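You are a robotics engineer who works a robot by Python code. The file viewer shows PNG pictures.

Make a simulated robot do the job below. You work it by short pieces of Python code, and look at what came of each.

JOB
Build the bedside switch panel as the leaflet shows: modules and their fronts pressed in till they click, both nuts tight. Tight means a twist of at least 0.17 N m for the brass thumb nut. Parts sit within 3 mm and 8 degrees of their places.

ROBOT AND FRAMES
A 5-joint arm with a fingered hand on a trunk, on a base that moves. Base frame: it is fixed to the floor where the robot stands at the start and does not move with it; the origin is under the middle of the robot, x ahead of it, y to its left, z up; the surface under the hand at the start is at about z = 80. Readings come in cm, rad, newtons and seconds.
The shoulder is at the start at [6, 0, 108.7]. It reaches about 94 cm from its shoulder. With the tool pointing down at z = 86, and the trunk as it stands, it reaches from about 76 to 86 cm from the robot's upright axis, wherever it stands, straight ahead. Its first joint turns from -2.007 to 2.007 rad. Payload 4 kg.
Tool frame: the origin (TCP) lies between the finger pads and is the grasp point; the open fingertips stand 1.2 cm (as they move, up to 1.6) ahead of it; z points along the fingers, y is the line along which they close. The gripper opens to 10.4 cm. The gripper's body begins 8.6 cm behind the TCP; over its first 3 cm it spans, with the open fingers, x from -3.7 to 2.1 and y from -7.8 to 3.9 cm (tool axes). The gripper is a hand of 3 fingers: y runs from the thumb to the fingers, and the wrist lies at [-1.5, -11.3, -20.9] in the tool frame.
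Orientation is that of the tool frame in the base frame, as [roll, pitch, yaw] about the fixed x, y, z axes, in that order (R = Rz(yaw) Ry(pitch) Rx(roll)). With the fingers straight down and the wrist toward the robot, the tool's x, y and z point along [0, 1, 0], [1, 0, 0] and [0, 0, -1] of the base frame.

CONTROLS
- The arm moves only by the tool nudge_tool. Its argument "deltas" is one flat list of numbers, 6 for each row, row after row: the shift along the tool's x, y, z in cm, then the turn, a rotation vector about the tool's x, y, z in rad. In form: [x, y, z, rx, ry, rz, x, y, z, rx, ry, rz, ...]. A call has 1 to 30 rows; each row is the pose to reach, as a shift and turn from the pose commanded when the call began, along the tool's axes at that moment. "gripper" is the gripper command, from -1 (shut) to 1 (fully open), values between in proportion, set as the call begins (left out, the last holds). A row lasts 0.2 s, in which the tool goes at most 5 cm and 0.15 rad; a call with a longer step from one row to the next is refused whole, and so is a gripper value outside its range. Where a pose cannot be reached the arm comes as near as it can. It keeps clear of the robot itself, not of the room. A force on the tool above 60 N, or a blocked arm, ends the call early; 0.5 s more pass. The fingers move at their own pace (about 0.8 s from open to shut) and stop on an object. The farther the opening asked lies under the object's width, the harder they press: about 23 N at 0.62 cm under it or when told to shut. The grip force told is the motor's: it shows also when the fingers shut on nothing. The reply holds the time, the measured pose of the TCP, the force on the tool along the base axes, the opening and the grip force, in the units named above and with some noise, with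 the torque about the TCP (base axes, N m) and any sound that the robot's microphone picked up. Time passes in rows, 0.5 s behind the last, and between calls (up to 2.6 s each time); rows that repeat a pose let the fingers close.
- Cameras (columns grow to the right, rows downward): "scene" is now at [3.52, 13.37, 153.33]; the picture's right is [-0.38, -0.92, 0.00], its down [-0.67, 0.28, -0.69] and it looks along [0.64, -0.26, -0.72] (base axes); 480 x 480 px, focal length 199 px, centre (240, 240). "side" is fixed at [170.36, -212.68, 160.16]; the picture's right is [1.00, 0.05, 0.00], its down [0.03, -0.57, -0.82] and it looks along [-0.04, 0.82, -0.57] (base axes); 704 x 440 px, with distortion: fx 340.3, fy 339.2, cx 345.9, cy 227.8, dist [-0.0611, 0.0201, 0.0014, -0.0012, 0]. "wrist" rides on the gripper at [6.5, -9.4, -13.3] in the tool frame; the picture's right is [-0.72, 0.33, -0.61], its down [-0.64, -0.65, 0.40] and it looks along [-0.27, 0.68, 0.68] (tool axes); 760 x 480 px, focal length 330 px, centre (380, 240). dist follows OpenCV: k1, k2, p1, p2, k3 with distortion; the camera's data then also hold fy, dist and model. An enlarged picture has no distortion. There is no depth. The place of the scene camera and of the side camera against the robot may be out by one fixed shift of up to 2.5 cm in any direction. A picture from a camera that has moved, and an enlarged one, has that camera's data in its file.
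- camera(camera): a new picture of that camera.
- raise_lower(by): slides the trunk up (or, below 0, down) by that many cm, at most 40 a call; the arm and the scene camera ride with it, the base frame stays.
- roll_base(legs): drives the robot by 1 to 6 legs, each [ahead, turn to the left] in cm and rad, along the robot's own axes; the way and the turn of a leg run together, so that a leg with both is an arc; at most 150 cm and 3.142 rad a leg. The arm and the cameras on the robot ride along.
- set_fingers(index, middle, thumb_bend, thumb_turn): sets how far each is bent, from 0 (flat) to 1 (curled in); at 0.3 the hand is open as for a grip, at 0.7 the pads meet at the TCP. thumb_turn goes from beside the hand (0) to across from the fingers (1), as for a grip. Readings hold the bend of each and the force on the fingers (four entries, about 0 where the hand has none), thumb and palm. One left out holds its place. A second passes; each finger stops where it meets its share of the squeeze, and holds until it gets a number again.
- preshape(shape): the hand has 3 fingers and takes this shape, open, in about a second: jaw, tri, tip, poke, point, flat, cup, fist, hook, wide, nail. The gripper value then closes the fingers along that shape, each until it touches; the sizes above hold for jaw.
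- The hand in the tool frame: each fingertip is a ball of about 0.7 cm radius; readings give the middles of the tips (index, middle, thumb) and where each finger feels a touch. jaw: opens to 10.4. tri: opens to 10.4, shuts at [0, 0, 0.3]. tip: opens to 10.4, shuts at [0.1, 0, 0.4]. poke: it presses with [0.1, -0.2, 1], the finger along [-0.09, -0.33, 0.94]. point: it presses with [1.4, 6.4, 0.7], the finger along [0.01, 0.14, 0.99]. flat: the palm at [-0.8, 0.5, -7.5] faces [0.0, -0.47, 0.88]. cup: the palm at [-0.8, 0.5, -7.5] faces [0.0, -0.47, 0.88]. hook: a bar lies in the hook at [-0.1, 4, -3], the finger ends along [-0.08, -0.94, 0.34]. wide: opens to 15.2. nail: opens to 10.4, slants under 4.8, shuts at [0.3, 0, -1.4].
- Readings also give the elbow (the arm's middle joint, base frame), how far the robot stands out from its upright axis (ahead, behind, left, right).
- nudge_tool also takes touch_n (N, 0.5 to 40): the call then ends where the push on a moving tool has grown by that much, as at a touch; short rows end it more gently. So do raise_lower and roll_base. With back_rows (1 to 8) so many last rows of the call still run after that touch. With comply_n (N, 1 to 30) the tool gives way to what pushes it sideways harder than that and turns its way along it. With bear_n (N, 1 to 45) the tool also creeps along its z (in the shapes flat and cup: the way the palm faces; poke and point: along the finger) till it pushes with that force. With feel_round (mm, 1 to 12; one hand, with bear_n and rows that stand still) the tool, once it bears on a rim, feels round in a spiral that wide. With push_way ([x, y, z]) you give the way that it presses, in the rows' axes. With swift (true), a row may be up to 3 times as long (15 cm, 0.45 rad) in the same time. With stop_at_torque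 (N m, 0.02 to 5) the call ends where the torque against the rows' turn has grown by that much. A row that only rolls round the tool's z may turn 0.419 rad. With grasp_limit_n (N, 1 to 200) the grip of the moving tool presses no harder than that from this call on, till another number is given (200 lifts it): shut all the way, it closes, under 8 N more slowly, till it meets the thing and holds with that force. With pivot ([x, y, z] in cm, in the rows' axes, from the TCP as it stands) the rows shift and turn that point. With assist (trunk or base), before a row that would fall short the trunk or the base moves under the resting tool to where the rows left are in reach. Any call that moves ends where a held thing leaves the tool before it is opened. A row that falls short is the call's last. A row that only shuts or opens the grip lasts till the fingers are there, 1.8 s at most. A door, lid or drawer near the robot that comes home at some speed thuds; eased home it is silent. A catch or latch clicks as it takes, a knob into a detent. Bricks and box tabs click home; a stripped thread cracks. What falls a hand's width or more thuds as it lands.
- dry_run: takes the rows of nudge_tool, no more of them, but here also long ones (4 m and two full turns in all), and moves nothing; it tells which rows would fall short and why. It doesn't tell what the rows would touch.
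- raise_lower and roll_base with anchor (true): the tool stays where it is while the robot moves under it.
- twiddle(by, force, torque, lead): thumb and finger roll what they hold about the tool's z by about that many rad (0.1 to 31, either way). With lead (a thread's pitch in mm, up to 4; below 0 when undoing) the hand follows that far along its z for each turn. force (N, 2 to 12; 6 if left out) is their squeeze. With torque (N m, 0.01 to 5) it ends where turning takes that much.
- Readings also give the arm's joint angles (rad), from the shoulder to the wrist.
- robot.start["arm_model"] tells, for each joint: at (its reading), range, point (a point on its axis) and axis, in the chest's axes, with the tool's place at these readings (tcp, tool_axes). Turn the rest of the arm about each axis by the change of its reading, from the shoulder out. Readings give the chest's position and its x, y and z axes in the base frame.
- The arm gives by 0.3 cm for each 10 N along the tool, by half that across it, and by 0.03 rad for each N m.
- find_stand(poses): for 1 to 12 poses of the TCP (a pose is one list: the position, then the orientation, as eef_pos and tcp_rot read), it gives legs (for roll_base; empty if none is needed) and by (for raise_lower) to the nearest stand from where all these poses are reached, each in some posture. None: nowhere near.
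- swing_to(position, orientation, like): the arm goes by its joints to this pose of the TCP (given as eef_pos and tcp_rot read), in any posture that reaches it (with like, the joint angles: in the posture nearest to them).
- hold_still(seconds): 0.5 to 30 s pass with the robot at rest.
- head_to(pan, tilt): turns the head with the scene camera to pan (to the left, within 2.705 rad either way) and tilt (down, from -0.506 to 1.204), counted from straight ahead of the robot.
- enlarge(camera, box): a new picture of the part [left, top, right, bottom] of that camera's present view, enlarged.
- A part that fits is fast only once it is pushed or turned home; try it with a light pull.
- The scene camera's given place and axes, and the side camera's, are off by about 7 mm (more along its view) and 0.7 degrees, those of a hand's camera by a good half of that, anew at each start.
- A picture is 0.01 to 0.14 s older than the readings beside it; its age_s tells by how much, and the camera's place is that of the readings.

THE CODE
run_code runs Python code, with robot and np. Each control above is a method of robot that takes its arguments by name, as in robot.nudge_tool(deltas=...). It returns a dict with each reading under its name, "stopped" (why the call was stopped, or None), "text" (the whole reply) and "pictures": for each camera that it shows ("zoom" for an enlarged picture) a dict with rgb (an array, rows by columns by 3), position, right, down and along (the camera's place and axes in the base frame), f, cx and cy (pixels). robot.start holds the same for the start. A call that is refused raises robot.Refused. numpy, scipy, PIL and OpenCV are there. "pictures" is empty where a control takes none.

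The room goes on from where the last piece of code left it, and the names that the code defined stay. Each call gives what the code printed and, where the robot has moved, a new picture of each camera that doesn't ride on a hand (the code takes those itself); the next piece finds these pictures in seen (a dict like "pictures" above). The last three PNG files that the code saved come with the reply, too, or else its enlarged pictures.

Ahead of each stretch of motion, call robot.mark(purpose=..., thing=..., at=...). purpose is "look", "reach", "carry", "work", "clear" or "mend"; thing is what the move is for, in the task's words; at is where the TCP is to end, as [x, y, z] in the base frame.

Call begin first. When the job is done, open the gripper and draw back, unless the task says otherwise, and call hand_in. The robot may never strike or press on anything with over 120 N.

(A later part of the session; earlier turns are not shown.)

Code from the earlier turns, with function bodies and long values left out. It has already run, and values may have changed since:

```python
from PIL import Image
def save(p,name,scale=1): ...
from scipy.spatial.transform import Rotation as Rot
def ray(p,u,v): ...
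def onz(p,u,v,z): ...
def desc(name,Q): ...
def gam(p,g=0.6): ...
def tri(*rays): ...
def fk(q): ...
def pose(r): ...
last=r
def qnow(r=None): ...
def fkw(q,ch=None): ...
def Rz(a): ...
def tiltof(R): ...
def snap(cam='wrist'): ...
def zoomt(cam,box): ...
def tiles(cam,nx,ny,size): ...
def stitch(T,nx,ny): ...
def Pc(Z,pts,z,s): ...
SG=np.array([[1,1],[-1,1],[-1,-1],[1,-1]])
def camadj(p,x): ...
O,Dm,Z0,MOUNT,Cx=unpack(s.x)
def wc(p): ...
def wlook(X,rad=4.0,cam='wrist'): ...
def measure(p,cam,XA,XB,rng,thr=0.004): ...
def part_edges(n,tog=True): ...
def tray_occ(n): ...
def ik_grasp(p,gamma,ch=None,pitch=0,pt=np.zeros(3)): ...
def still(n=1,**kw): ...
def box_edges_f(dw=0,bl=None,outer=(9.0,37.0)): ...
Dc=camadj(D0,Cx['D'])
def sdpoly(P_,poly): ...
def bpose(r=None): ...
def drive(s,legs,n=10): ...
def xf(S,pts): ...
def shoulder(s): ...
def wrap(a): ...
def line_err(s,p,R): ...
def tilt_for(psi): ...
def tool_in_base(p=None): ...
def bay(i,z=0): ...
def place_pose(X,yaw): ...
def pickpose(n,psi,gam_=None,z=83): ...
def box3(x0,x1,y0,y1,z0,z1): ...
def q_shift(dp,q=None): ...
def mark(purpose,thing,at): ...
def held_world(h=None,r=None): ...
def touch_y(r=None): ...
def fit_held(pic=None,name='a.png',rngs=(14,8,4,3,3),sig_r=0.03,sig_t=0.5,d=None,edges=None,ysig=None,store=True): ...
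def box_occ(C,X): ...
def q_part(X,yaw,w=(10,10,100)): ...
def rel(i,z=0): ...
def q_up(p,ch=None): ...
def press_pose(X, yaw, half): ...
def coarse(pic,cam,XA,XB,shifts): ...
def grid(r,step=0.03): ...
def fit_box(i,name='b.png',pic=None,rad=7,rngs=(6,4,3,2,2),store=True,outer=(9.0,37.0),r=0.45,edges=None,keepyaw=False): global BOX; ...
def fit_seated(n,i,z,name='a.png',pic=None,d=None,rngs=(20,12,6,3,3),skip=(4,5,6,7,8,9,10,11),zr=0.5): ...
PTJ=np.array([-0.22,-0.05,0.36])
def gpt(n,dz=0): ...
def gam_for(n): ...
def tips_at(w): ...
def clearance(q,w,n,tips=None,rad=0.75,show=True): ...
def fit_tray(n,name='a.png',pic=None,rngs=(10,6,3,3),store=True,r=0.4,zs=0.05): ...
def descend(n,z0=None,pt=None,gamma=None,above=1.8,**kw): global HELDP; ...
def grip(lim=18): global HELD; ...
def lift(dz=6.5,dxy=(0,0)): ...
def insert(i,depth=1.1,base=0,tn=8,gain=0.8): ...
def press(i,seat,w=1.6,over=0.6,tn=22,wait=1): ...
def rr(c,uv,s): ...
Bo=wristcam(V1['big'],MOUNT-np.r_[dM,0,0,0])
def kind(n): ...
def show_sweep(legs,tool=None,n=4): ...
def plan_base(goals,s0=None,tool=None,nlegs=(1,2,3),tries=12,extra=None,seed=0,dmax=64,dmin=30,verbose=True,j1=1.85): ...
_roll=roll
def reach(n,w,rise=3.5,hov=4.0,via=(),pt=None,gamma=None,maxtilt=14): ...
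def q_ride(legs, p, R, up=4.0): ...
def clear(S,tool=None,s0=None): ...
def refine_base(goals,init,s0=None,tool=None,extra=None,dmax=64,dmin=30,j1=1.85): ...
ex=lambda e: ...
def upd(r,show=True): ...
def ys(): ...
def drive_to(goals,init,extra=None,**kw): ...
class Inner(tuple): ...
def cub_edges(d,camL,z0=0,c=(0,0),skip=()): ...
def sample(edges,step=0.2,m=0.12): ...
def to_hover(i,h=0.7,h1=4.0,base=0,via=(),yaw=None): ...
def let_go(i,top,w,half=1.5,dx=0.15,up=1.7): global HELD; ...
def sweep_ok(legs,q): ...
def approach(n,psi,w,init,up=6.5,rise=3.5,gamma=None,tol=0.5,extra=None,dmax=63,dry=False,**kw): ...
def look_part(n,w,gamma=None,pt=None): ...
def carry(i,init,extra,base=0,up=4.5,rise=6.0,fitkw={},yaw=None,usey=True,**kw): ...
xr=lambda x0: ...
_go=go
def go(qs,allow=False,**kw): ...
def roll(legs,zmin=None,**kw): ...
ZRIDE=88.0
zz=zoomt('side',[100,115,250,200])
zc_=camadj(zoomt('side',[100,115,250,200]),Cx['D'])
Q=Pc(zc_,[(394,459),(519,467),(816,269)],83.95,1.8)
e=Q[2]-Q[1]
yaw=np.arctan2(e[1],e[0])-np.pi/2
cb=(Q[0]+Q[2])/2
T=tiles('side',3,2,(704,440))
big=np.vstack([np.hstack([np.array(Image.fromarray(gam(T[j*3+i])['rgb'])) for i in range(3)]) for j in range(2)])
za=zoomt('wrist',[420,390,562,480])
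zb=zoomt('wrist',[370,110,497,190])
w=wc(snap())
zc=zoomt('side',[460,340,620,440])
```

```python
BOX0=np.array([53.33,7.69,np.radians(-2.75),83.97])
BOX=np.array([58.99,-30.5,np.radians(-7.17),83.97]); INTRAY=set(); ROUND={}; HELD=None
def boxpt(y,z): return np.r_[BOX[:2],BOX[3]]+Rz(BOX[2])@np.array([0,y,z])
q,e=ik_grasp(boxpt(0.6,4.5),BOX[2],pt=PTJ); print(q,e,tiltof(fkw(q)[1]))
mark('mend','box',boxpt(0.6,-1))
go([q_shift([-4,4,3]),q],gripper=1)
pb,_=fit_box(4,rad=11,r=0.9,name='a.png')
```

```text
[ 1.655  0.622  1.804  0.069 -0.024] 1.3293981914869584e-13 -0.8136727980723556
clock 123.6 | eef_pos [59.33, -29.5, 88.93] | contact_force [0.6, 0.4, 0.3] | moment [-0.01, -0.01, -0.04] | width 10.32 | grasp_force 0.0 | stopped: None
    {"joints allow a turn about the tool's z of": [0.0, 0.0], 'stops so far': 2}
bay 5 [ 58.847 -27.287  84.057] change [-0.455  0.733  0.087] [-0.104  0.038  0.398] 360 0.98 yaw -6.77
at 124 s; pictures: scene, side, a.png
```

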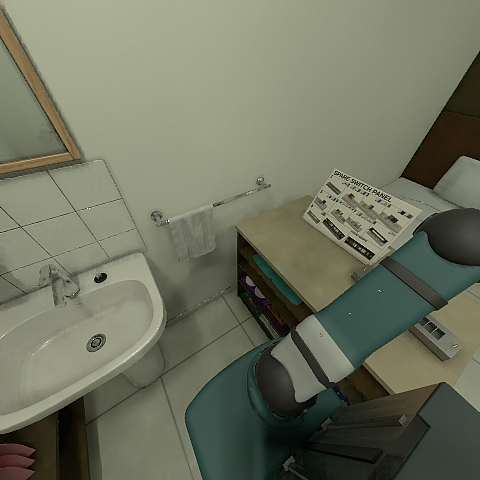

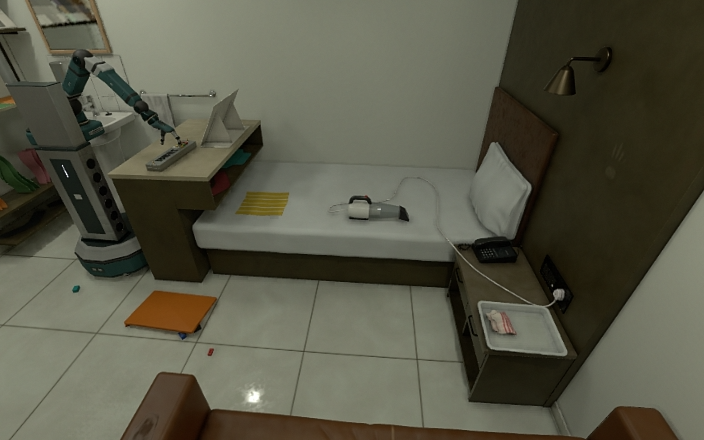

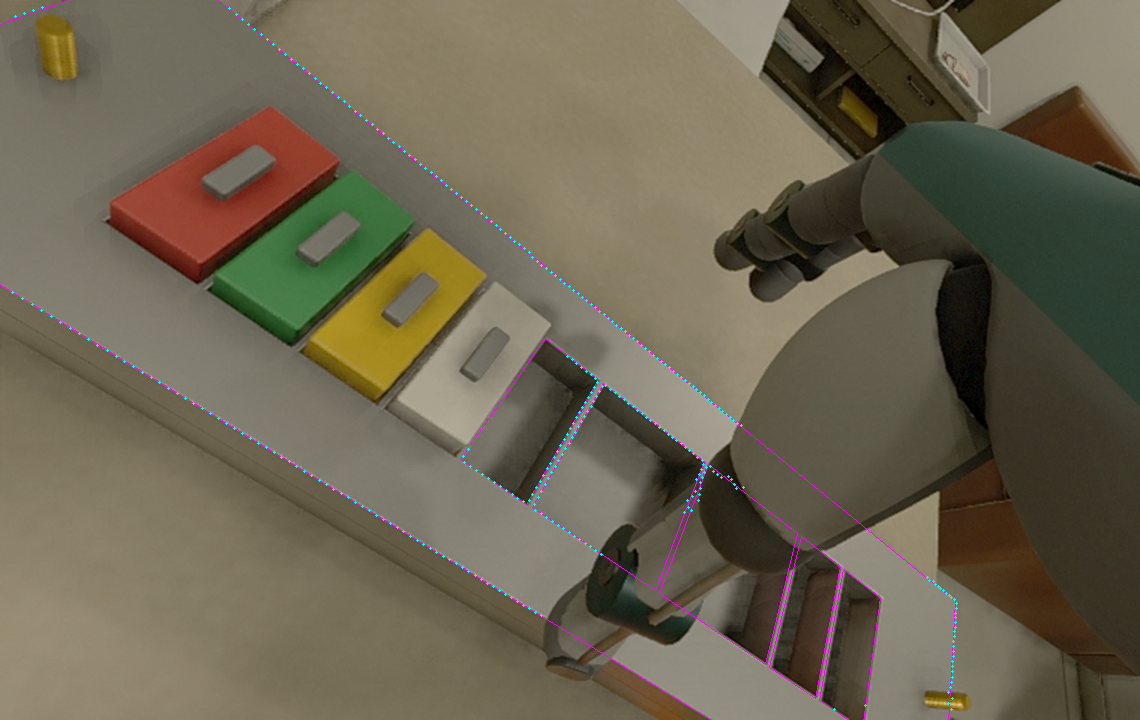

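```python
X=boxpt(0.8,-1.2); qa,_=ik_grasp(X+[0,0,3.5],BOX[2],pt=[-0.2,0.03,0.35]); qb,_=ik_grasp(X,BOX[2],pt=[-0.2,0.03,0.35])
r=go([qa,qb],touch_n=5,pk=dict(vmax=1.5,vend=0.4,acc=0.7,blend=1.0)); assert not r['stopped']
p,R=pose(last); HELD=dict(n='box',R=R.T@Rz(BOX[2]),t=R.T@(boxpt(0,0)-p))
r=still(1,gripper=-1,grasp_limit_n=200); print(r['finger forces'])
r=go([q_shift([0,0,2.0])],hold=3,pk=dict(vmax=0.5,acc=0.25,vend=0.3)); print(r['finger forces'])
save(gam(zoomt('side',[130,120,247,193])),'a.png',1.7)
save(gam(snap()),'b.png',1.5)
```

```text
clock 126.4 | eef_pos [58.73, -29.14, 83.15] | contact_force [0.6, 1.1, -0.7] | moment [0.0, -0.03, 0.01] | width 10.32 | grasp_force 0.0 | stopped: None
    {"joints allow a turn about the tool's z of": [0.0, 0.0], 'stops so far': 2}
clock 127.3 | eef_pos [58.75, -29.14, 83.18] | contact_force [-0.1, 0.0, -0.5] | moment [-0.04, 0.02, -0.02] | width 9.26 | grasp_force 20.3 | stopped: None
    {'mean force': [-0.06, -0.18, -0.17], 'touch': [[0.72, 4.51, -0.91], [-1.11, 4.51, 0.48], [0.09, -4.41, -0.78]], "joints allow a turn about the tool's z of": [0.0, 0.0], 'stops so far': 2}
[1.1, 0.9, 0.0, 0.1, 1.9, 0.0]
clock 129.8 | eef_pos [58.54, -28.99, 85.08] | contact_force [0.9, 0.0, -11.6] | moment [0.0, 0.05, 0.01] | width 9.04 | grasp_force 22.7 | stopped: None
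    {'mean force': [0.0, -0.12, -11.06], 'touch': [[0.72, 4.47, 0.11], [-1.07, 4.47, 0.32], [0.05, -4.49, -0.8]], "joints allow a turn about the tool's z of": [0.0, 0.0], 'stops so far': 2}
[16.1, 8.3, 0.1, 0.1, 23.6, 0.1]
at 130 s; pictures: scene, side, a.png, b.png
```

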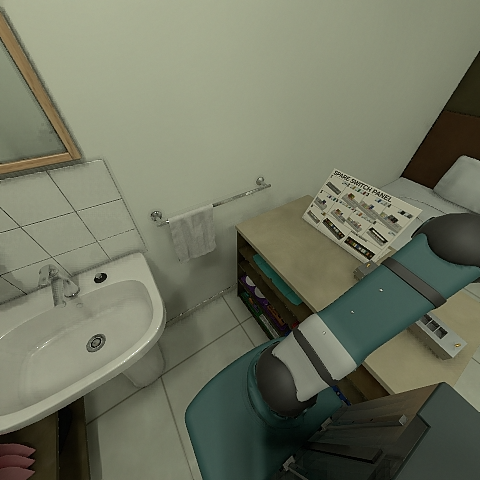

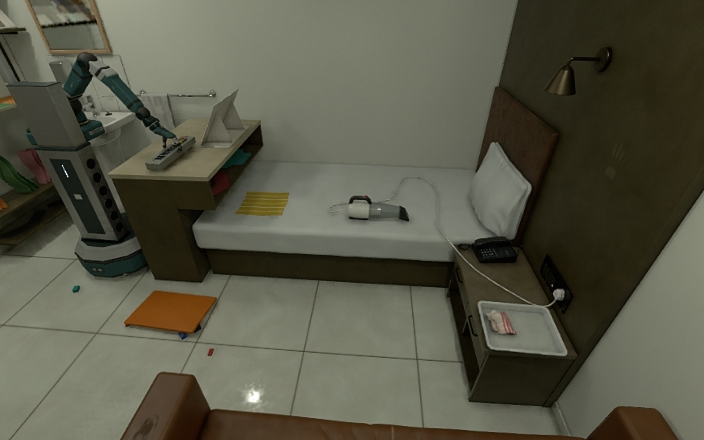

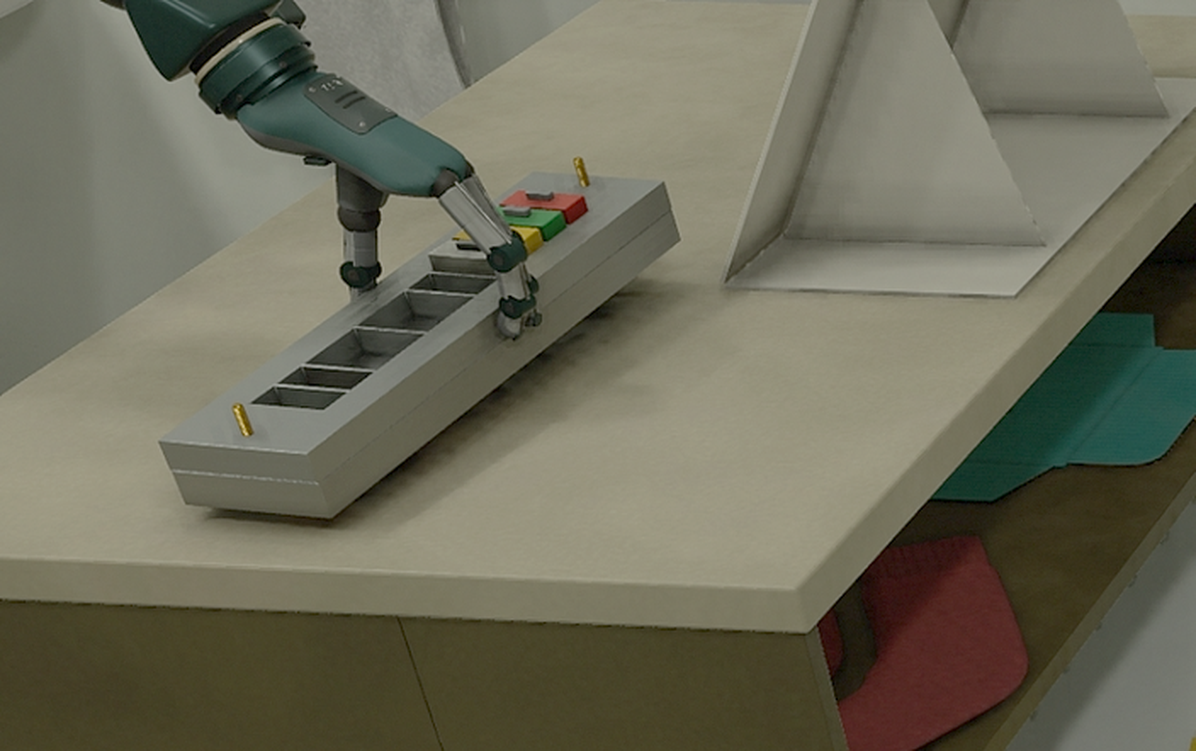

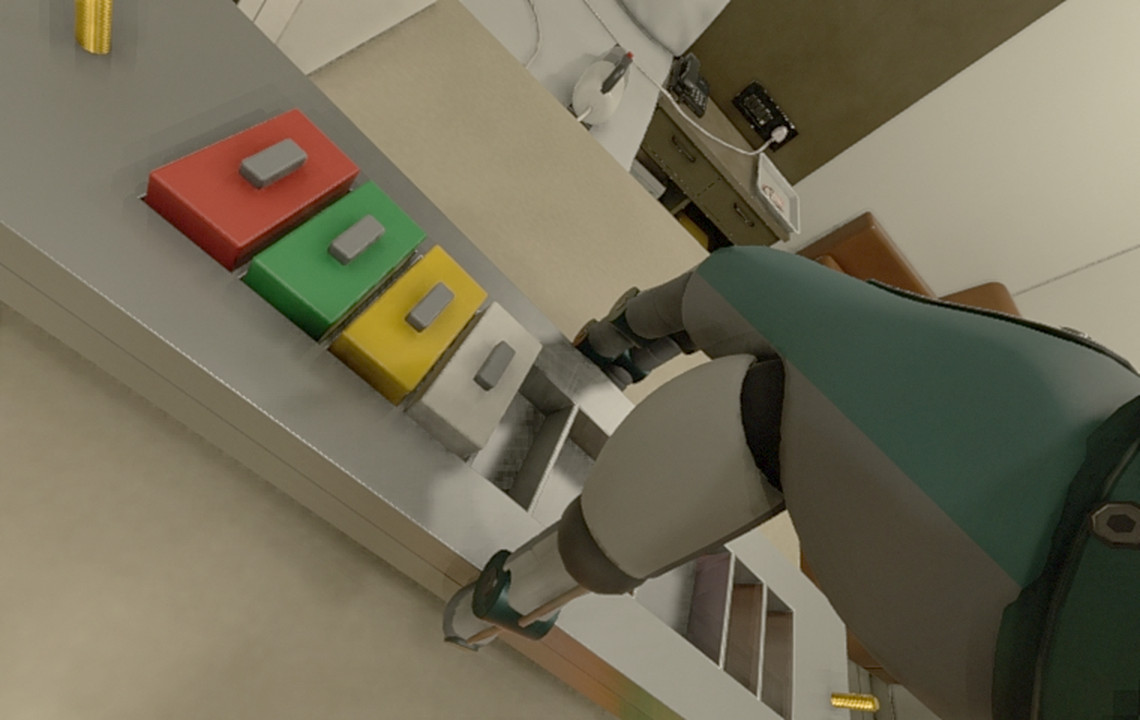

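```python
def roll(legs,zmin=None,load=0,**kw):
    p,R=pose(last); assert not last.get('stopped'),'last call was stopped'
    assert p[2]>(ZRIDE if zmin is None else zmin),'hand too low to drive'; assert np.linalg.norm(np.array(last['contact_force'])+[0,0,load])<3.5,'hand in contact'
    r=_roll(legs,**kw); assert not r['stopped'],'base stopped'; assert 'heard' not in r,r['heard']; return r
g=place_pose(np.r_[BOX0[:2],BOX0[3]],BOX0[2])
legs=refine_base([(*g,0)],[[33,0.1]],extra=xr(-3)); qr=q_ride(legs,*g,up=2.4); print(qr,qnow(),fkw(qr)[0])
S=drive(bpose(),legs,6); p_,R_=fk(qr); Cb=(np.c_[SG*[4.5,18.5],np.zeros(4)]@HELD['R'].T+HELD['t'])@R_.T+p_
print(xf(S,Cb[:,:2]).reshape(len(S),4,2).round(1)[:,[0,2]].tolist())
```

```text
legs [[33.18, 0.2125]] cost 35 viol -0.000 end [-2.4  4.6] 99 [(0.0, 45.5, 102)]
[ 1.789  0.625  1.933 -0.059 -0.015] [ 1.646  0.682  1.833 -0.016 -0.014] [ 54.53  -36.613  85.418]
[[[63.4, -20.5], [45.2, -53.9]], [[63.3, -12.7], [46.3, -46.8]], [[62.9, -4.9], [47.1, -39.6]], [[62.3, 2.9], [47.7, -32.3]], [[61.4, 10.6], [48.0, -25.1]], [[60.2, 18.3], [48.1, -17.8]], [[58.7, 26.0], [47.9, -10.6]]]
at 130 s; pictures: none, as the robot has not moved
```

```python
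legs=refine_base([(*g,0)],[[33,0.07]],extra=lambda e:300*(e[2]-np.radians(90.5))**2); qr=q_ride(legs,*g,up=2.6); print(qr)
mark('mend','box',g[0])
r=go([qr],pk=dict(vmax=1.2,acc=0.3,vend=0.3))
roll(legs,zmin=84.8,load=11); print(last['finger forces'])
BOXc=BOX.copy(); Rw,tw=held_world(); print(tw,np.degrees(Rot.from_matrix(Rw).as_rotvec()))
save(gam(zoomt('side',[140,100,257,173])),'a.png',1.7)
```

```text
legs [[32.81, 0.0635]] cost 33 viol -0.000 end [0.1 4.3] 90 [(0.0, 42.2, 94)]
[ 1.64   0.559  2.057 -0.117 -0.015]
clock 131.6 | eef_pos [52.66, -27.94, 85.65] | contact_force [-0.4, 0.1, -11.7] | moment [0.03, -0.01, 0.04] | width 9.03 | grasp_force 22.6 | stopped: None
    {'touch': [[0.65, 4.49, 0.09], [-1.0, 4.51, 0.36], [0.01, -4.47, -0.68]], "joints allow a turn about the tool's z of": [0.0, 0.0], 'stops so far': 2}
clock 134.2 | eef_pos [53.51, 8.45, 85.69] | contact_force [0.6, -0.3, -10.3] | moment [0.03, 0.01, -0.01] | width 9.02 | grasp_force 23.2 | stopped: None
    {'touch': [[0.65, 4.47, 0.14], [-1.1, 4.44, 0.45], [0.05, -4.44, -0.76]], 'stops so far': 2}
base [0.06 4.56] 90.2 planned [-0.02  4.23] 90.2 read [-0.16, 4.38, 1.574]
[14.9, 7.9, 0.0, 0.1, 21.6, 0.0]
[53.383  7.812 86.6  ] [-0.166  0.234 -2.535]
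at 134 s; pictures: scene, side, a.png
```

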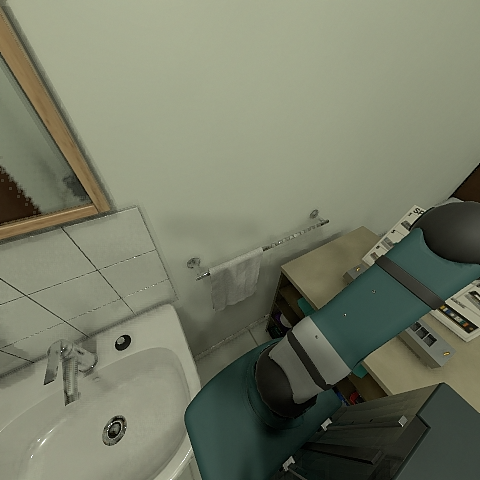

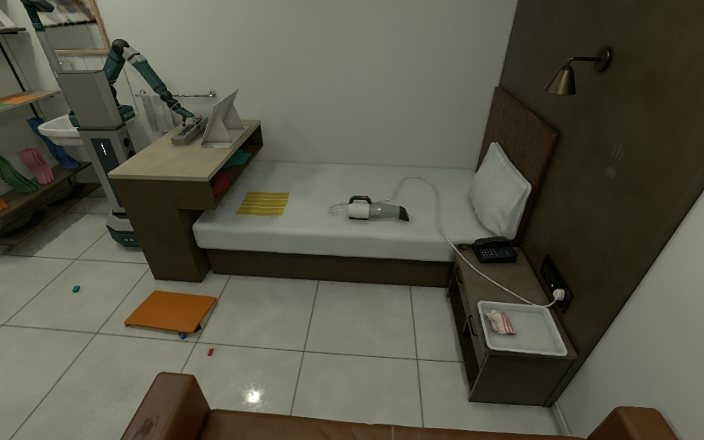

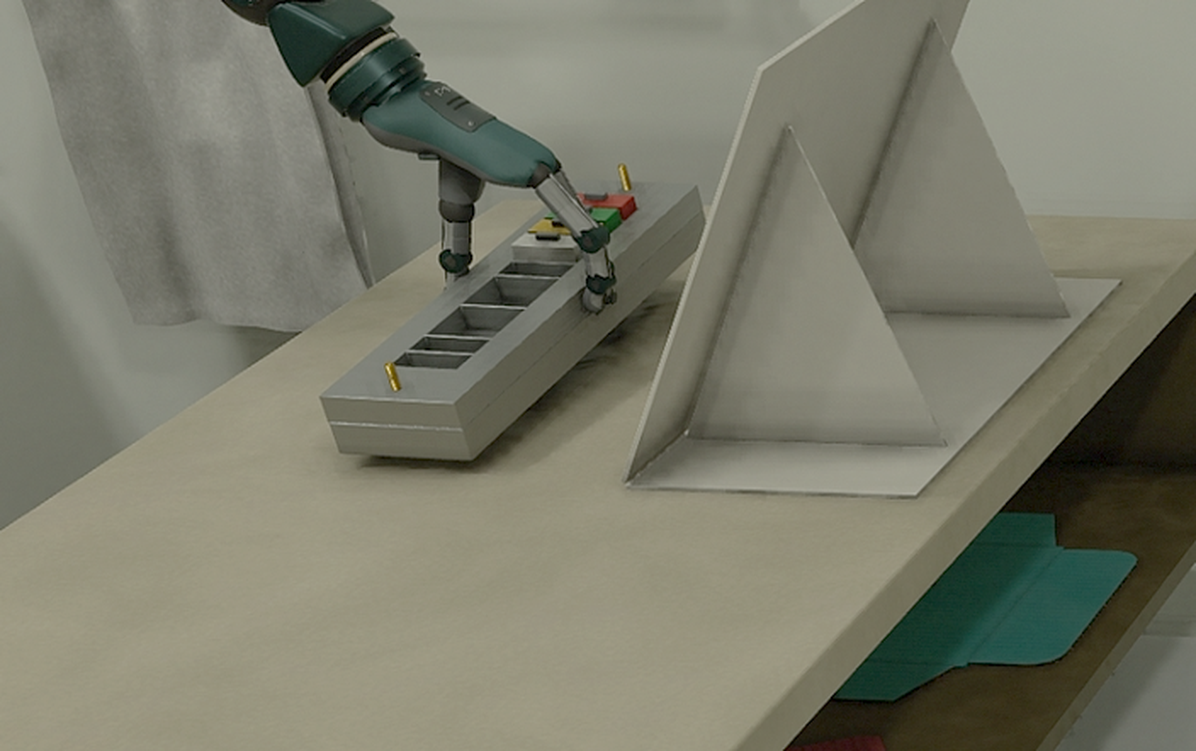

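```python
r=go([q_shift([0,0,-2.9])],touch_n=13,hold=2,pk=dict(vmax=0.4,acc=0.2,vend=0.15))
assert last['contact_force'][2]>-4
still(2,gripper=1); HELD=None
r=go([q_shift([0,0,7.5])],pk=dict(vmax=2.5,acc=0.8))
BOX=BOX0.copy(); pb,_=fit_box(4,rad=11,r=0.9,name='a.png'); print(BOX)
for j,n in enumerate(['red','green','yellow','white']): fit_seated(n,j,0.95,name=None,zr=0.3)
```

```text
clock 137.1 | eef_pos [53.36, 8.55, 83.1] | contact_force [-0.5, 1.3, -5.9] | moment [-0.05, -0.12, 0.01] | width 8.91 | grasp_force 23.0 | stopped: stopped in row 11: the force on the tool changed by as much as was asked; the commanded pose now lies on the row's line, as far along as the tool got
    {'mean force': [0.09, 0.08, 1.42], 'touch': [[0.62, 4.46, 0.18], [-1.13, 4.51, 0.38], [0.07, -4.57, -0.8]], "joints allow a turn about the tool's z of": [0.0, 0.0], 'stops so far': 2, 'stopped in row 11': "the force on the tool changed by as much as was asked; the commanded pose now lies on the row's line, as far along as the tool got"}
Traceback (most recent call last):
  File "code67", line 3, in <module>
    assert last['contact_force'][2]>-4
           ^^^^^^^^^^^^^^^^^^^^^^^^^^^
AssertionError
at 137 s; pictures: scene, side
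```

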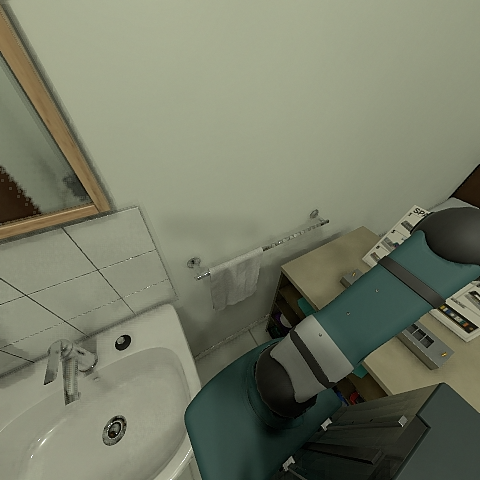

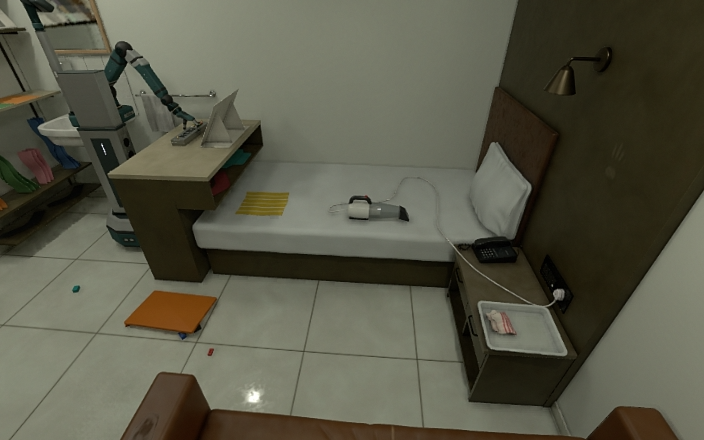

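```python
still(2,gripper=1); HELD=None
r=go([q_shift([0,0,7.5])],pk=dict(vmax=2.5,acc=0.8))
BOX=BOX0.copy(); pb,_=fit_box(4,rad=11,r=0.9,name='a.png'); print(BOX)
for j,n in enumerate(['red','green','yellow','white']): fit_seated(n,j,0.95,name=None,zr=0.3)
```

```text
clock 143.4 | eef_pos [53.33, 8.56, 83.31] | contact_force [0.3, 0.6, 0.5] | moment [-0.02, -0.02, -0.02] | width 9.65 | grasp_force 0.0 | stopped: None
    {'mean force': [0.07, 0.01, -0.35], "joints allow a turn about the tool's z of": [0.0, 0.0], 'stops so far': 2}
clock 145.0 | eef_pos [53.37, 8.48, 90.78] | contact_force [-0.2, -0.1, 0.4] | moment [0.01, 0.01, -0.02] | width 9.65 | grasp_force 0.0 | stopped: None
    {"joints allow a turn about the tool's z of": [0.0, 0.0], 'stops so far': 2}
bay 5 [53.299  9.925 84.147] change [-0.151 -0.262  0.177] [0.006 0.772 0.049] 404 0.98 yaw -2.70
[53.181  7.428 -0.047 84.147]
red top above box 0.96 side offset 0.00 yaw 0.2 70 0.94
green top above box 1.00 side offset -0.06 yaw 0.2 67 0.85
yellow top above box 1.01 side offset -0.00 yaw -0.7 97 1.0
white top above box 1.02 side offset -0.03 yaw 0.1 70 1.0
at 148 s; pictures: scene, side, a.png
```

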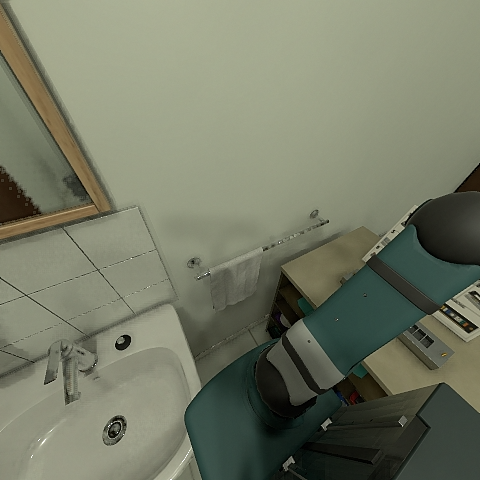

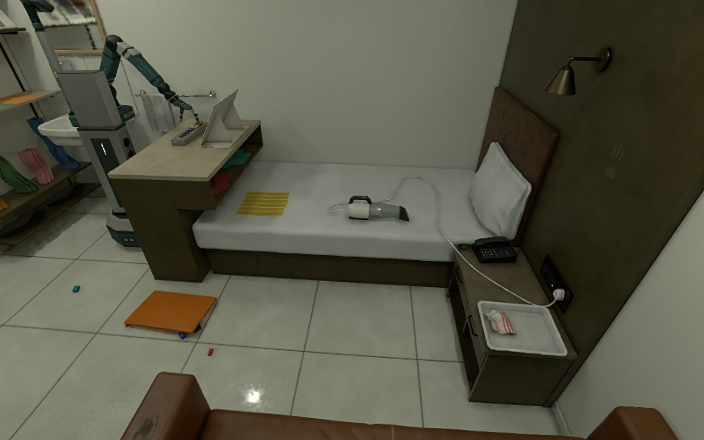

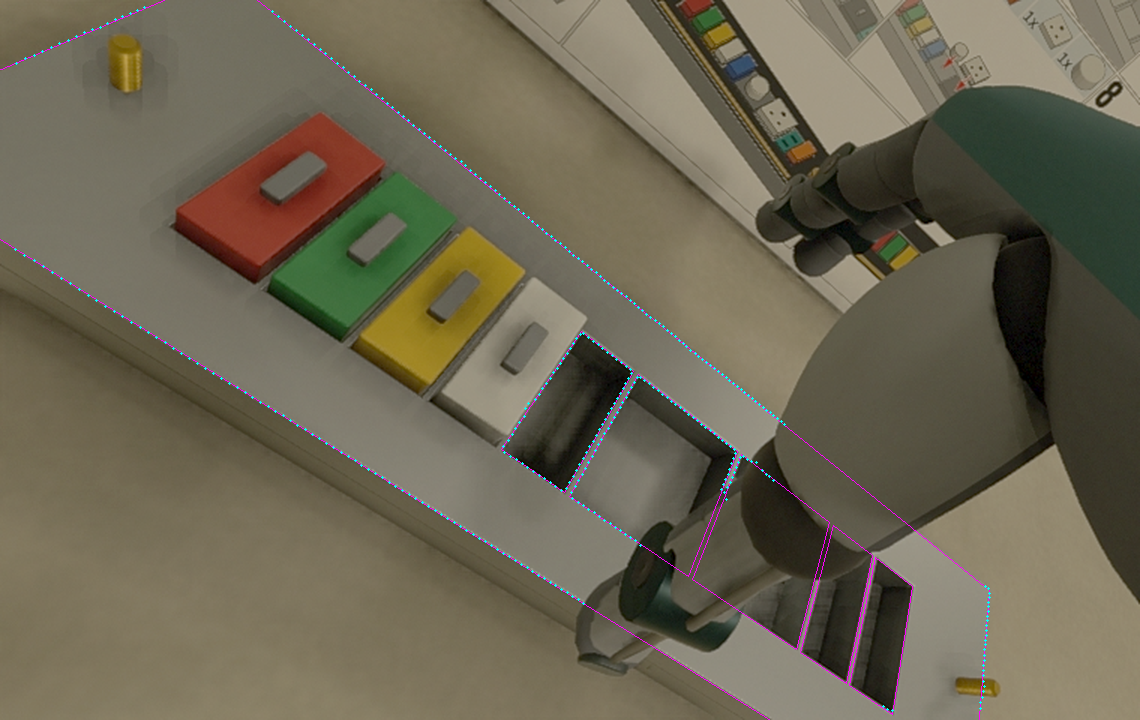

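```python
print(last['bend'],last['fingertips'],last['width'])
mark('look','fallen parts',pose(last)[0])
upd(robot.head_to(pan=2.45,tilt=0.85))
S3=snap('scene'); print({k:v for k,v in S3.items() if k not in('rgb','read')})
S3b=stitch(tiles('scene',3,3,(480,480)),3,3); save(gam(S3b),'a.png',1)
z=wlook(np.array([-15,-66.5,1]),6,'scene'); save(gam(z),'b.png',1.5)
z=wlook(np.array([-15,-66.5,1]),4,'side'); save(gam(z),'c.png',1.5)
```

```text
[0.31, 0.3, 0.34, 0.97] [[0.72, 5.8, 0.33], [-1.12, 5.86, 0.33], [-0.05, -5.99, 0.12]] 9.65
clock 150.8 | eef_pos [53.38, 8.49, 90.74] | contact_force [-0.5, -0.4, 0.8] | moment [-0.01, 0.0, -0.01] | width 9.65 | grasp_force 0.1 | stopped: None
    {'stops so far': 2}
{'position': array([-23.72,  -9.29, 152.91]), 'right': array([-0.774,  0.633,  0.   ]), 'down': array([ 0.476,  0.582, -0.659]), 'along': array([-0.417, -0.51 , -0.752]), 'f': 198.8, 'cx': 240.0, 'cy': 240.0, 'age_s': 0.135, 'cam': 'scene'}
at 153 s; pictures: scene, side, a.png, b.png, c.png
```

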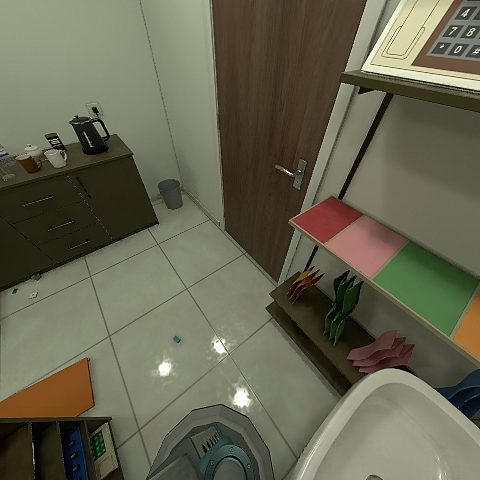

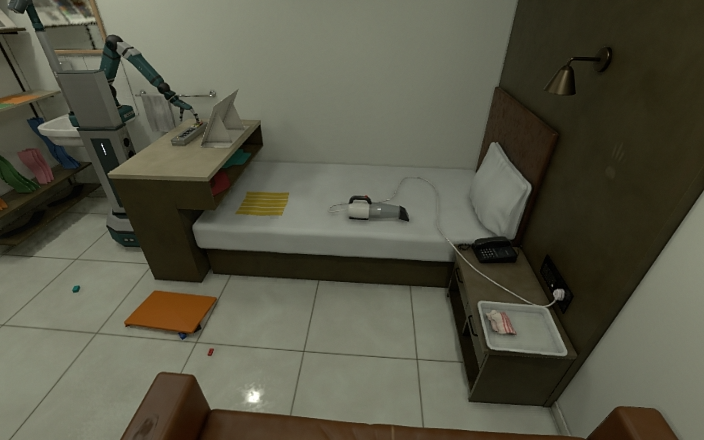

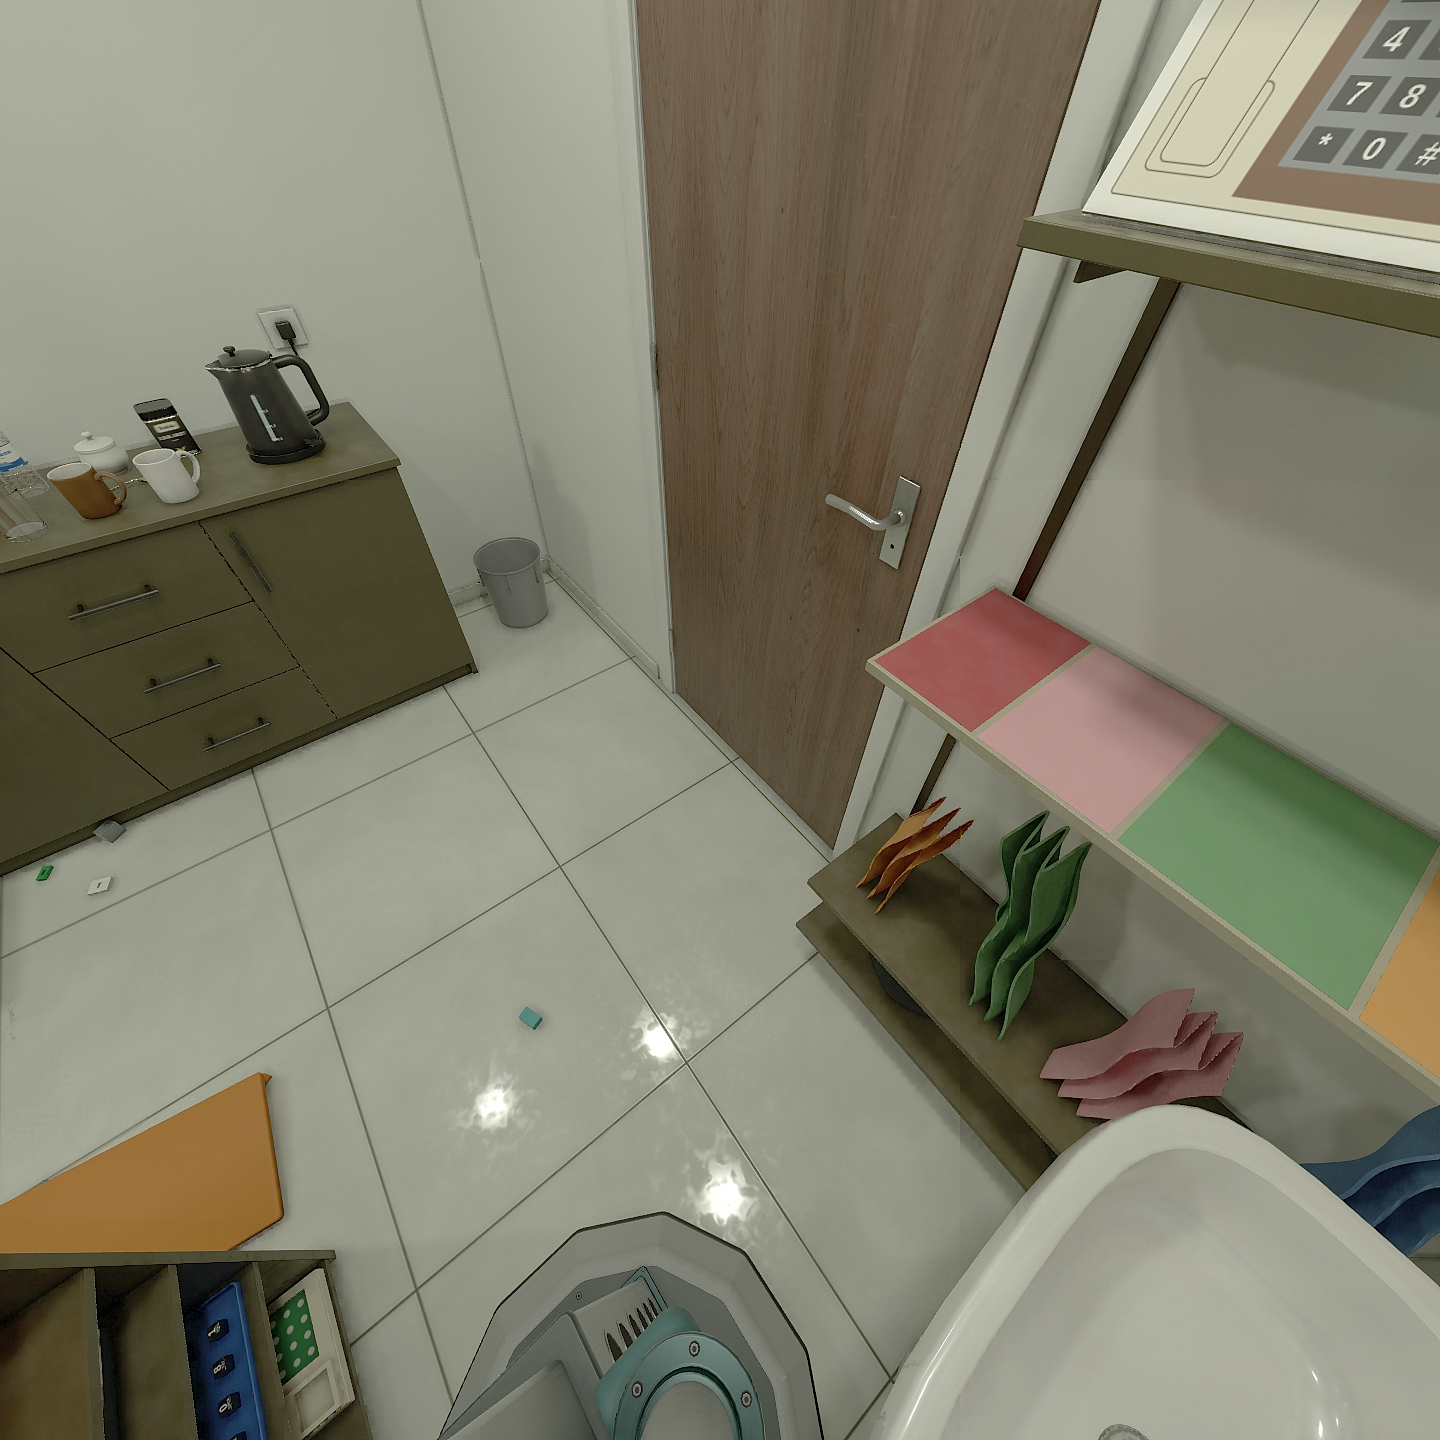

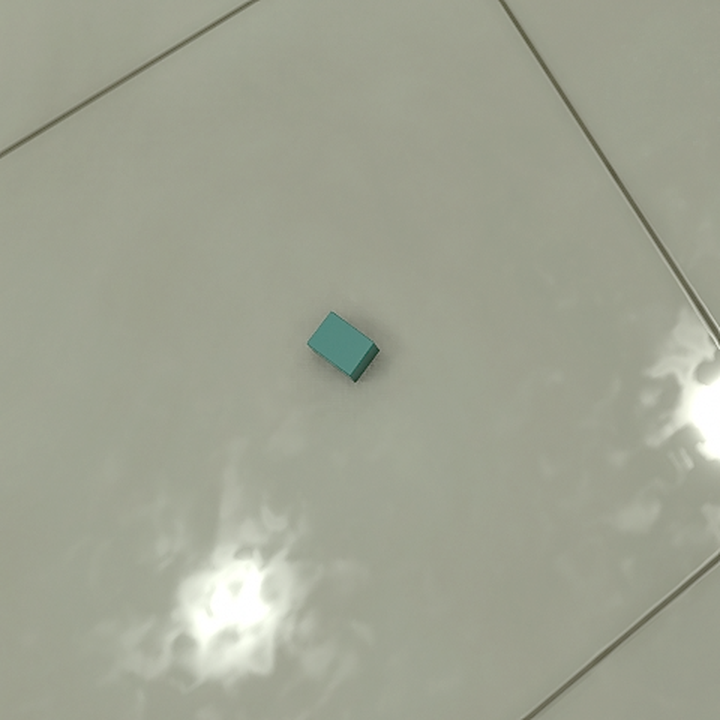

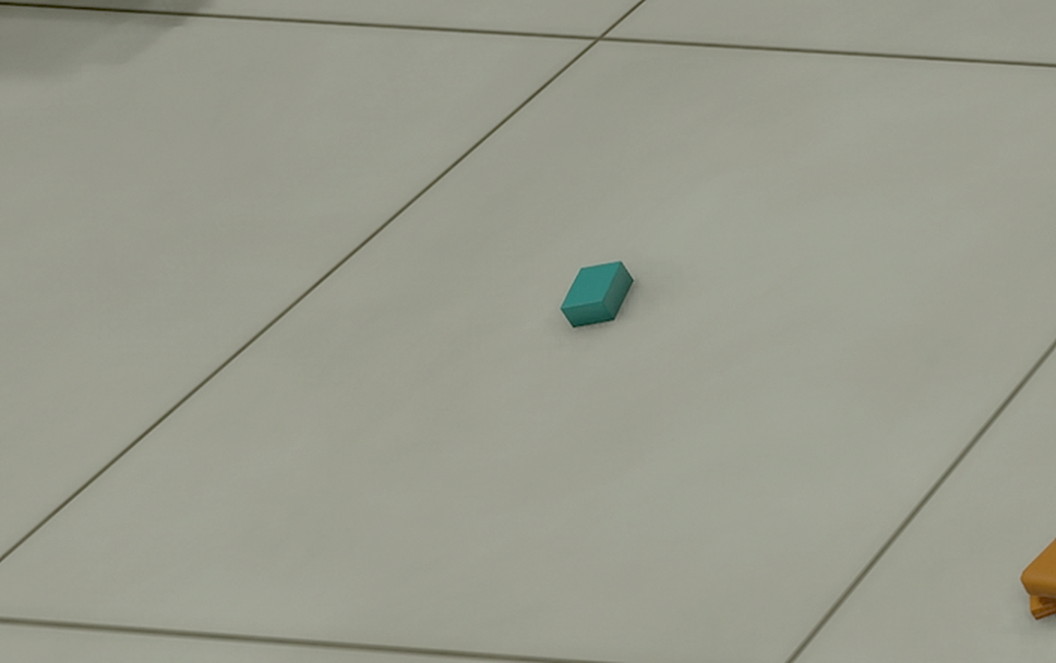

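```python
def F(u,v,z,c=None): return onz(c or S3b,u,v,z).round(1)
print('teal',F(530,1017,1.5),'tray corners',F(262,1074,3),F(284,1216,1.5))
print('chest foot',F(477,672,0),F(170,800,0),F(2,875,0))
b=F(477,672,0); o,d=ray(S3b,400,462); print('chest top',o+d*(b[1]-o[1])/d[1])
print('green',F(45,873,1),'socket',F(100,886,1),'grey',F(110,831,1.5))
print('wall',F(550,575,0),F(672,695,0),F(833,862,0),'bin',F(522,625,0))
print('shelf low',tri(ray(S3b,796,925),ray(Dc,43,245)),[F(796,925,h) for h in(5,10,20)],[F(807,882,h) for h in(20,30,40)],[F(867,662,h) for h in (90,100,110)])
print('sink',F(1170,1105,85),F(1000,1230,85))
print('sofa arm',[onz(Dc,u,v,62).round(1) for u,v in [(158,374),(195,374)]],'nightstand',[onz(Dc,u,v,0).round(1) for u,v in [(470,400),(447,290)]],'bed',[onz(Dc,u,v,0).round(1) for u,v in [(212,273),(447,288)]])
print('sofa foot (wrist)',onz(wc(zb),690/1.5,198/1.5,0).round(1),onz(wc(zb),742/1.5,660/1.5,3).round(1),'knob',onz(wc(zb),648/1.5,357/1.5,0.7).round(1),'nightstand',onz(wc(zb),299/1.5,208/1.5,0).round(1))
print('chest corner (wrist)',[onz(wc(za),u/1.5,v/1.5,0).round(1) for u,v in[(808,152),(828,190),(915,700)]])
print('sofa foot V1',[onz(Bo,u*4/1.5,v*4/1.5,h).round(1) for u,v,h in [(495,190,5),(480,160,5),(381,33,0),(620,170,5),(597,238,0)]])
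z=zoomt('scene',[0,255,60,315]); save(gam(z),'a.png',2)
z=wlook(np.array([-15,-66.5,1]),4,'side'); zc=camadj(z,Cx['D']); Q=Pc(zc,[(581,267),(622,262),(600,302),(561,308)],2.2,1.5); desc('teal',Q)
z=wlook(np.array([-15,-66.5,1]),6,'scene'); Q=Pc(z,[(331,311),(374,341),(351,374),(307,344)],2.2,1.5); desc('teal',Q)
```

```text
teal [-14.4 -68.4   1.5] tray corners [ 36.6 -94.6   3. ] [ 39.7 -66.2   1.5]
chest foot [ -54.4 -187.4    0. ] [  41.8 -194.     0. ] [  81.9 -194.9    0. ]
chest top [ -57.402 -187.4     77.351]
green [  72.  -186.9    1. ] socket [  60.7 -172.6    1. ] grey [  56.4 -190.9    1.5]
wall [-104.5 -224.1    0. ] [-102.9 -132.7    0. ] [-99.5 -51.5   0. ] bin [ -79.6 -201.3    0. ]
shelf low (array([-67.808, -36.991,  12.772]), [7.459968150272139, 7.459968150272106]) [array([-76.9, -43.9,   5. ]), array([-75.1, -42.7,  10. ]), array([-71.5, -40.4,  20. ])] [array([-80.9, -46.3,  20. ]), array([-76.6, -43.5,  30. ]), array([-72.3, -40.7,  40. ])] [array([-83.6, -46.8,  90. ]), array([-74. , -40.8, 100. ]), array([-64.5, -34.9, 110. ])]
sink [-63.7  10.6  85. ] [-43.    5.5  85. ]
sofa arm [array([ 108.4, -156.3,   62. ]), array([ 120.3, -155.4,   62. ])] nightstand [array([ 227.8, -125.8,    0. ]), array([230.3, -51.2,   0. ])] bed [array([ 69.6, -43.9,   0. ]), array([230.7, -49.3,   0. ])]
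sofa foot (wrist) [ 252.6 -164.4    0. ] [ 200.3 -158.7    3. ] knob [ 229.4 -156.2    0.7] nightstand [ 224.2 -124.5    0. ]
chest corner (wrist) [array([  81.3, -186.6,    0. ]), array([  79.5, -187.8,    0. ]), array([  55.9, -186.5,    0. ])]
sofa foot V1 [array([ 108.9, -153.5,    5. ]), array([ 121.5, -156.9,    5. ]), array([ 186.5, -163.3,    0. ]), array([ 106.2, -227.4,    5. ]), array([  82.8, -189.3,    0. ])]
teal [-15.2 -66.4] e1 2.74 @16 e2 4.47 @-71
teal [-14.4 -68.1] e1 4.41 @111 e2 2.73 @21
at 156 s; pictures: a.png
```

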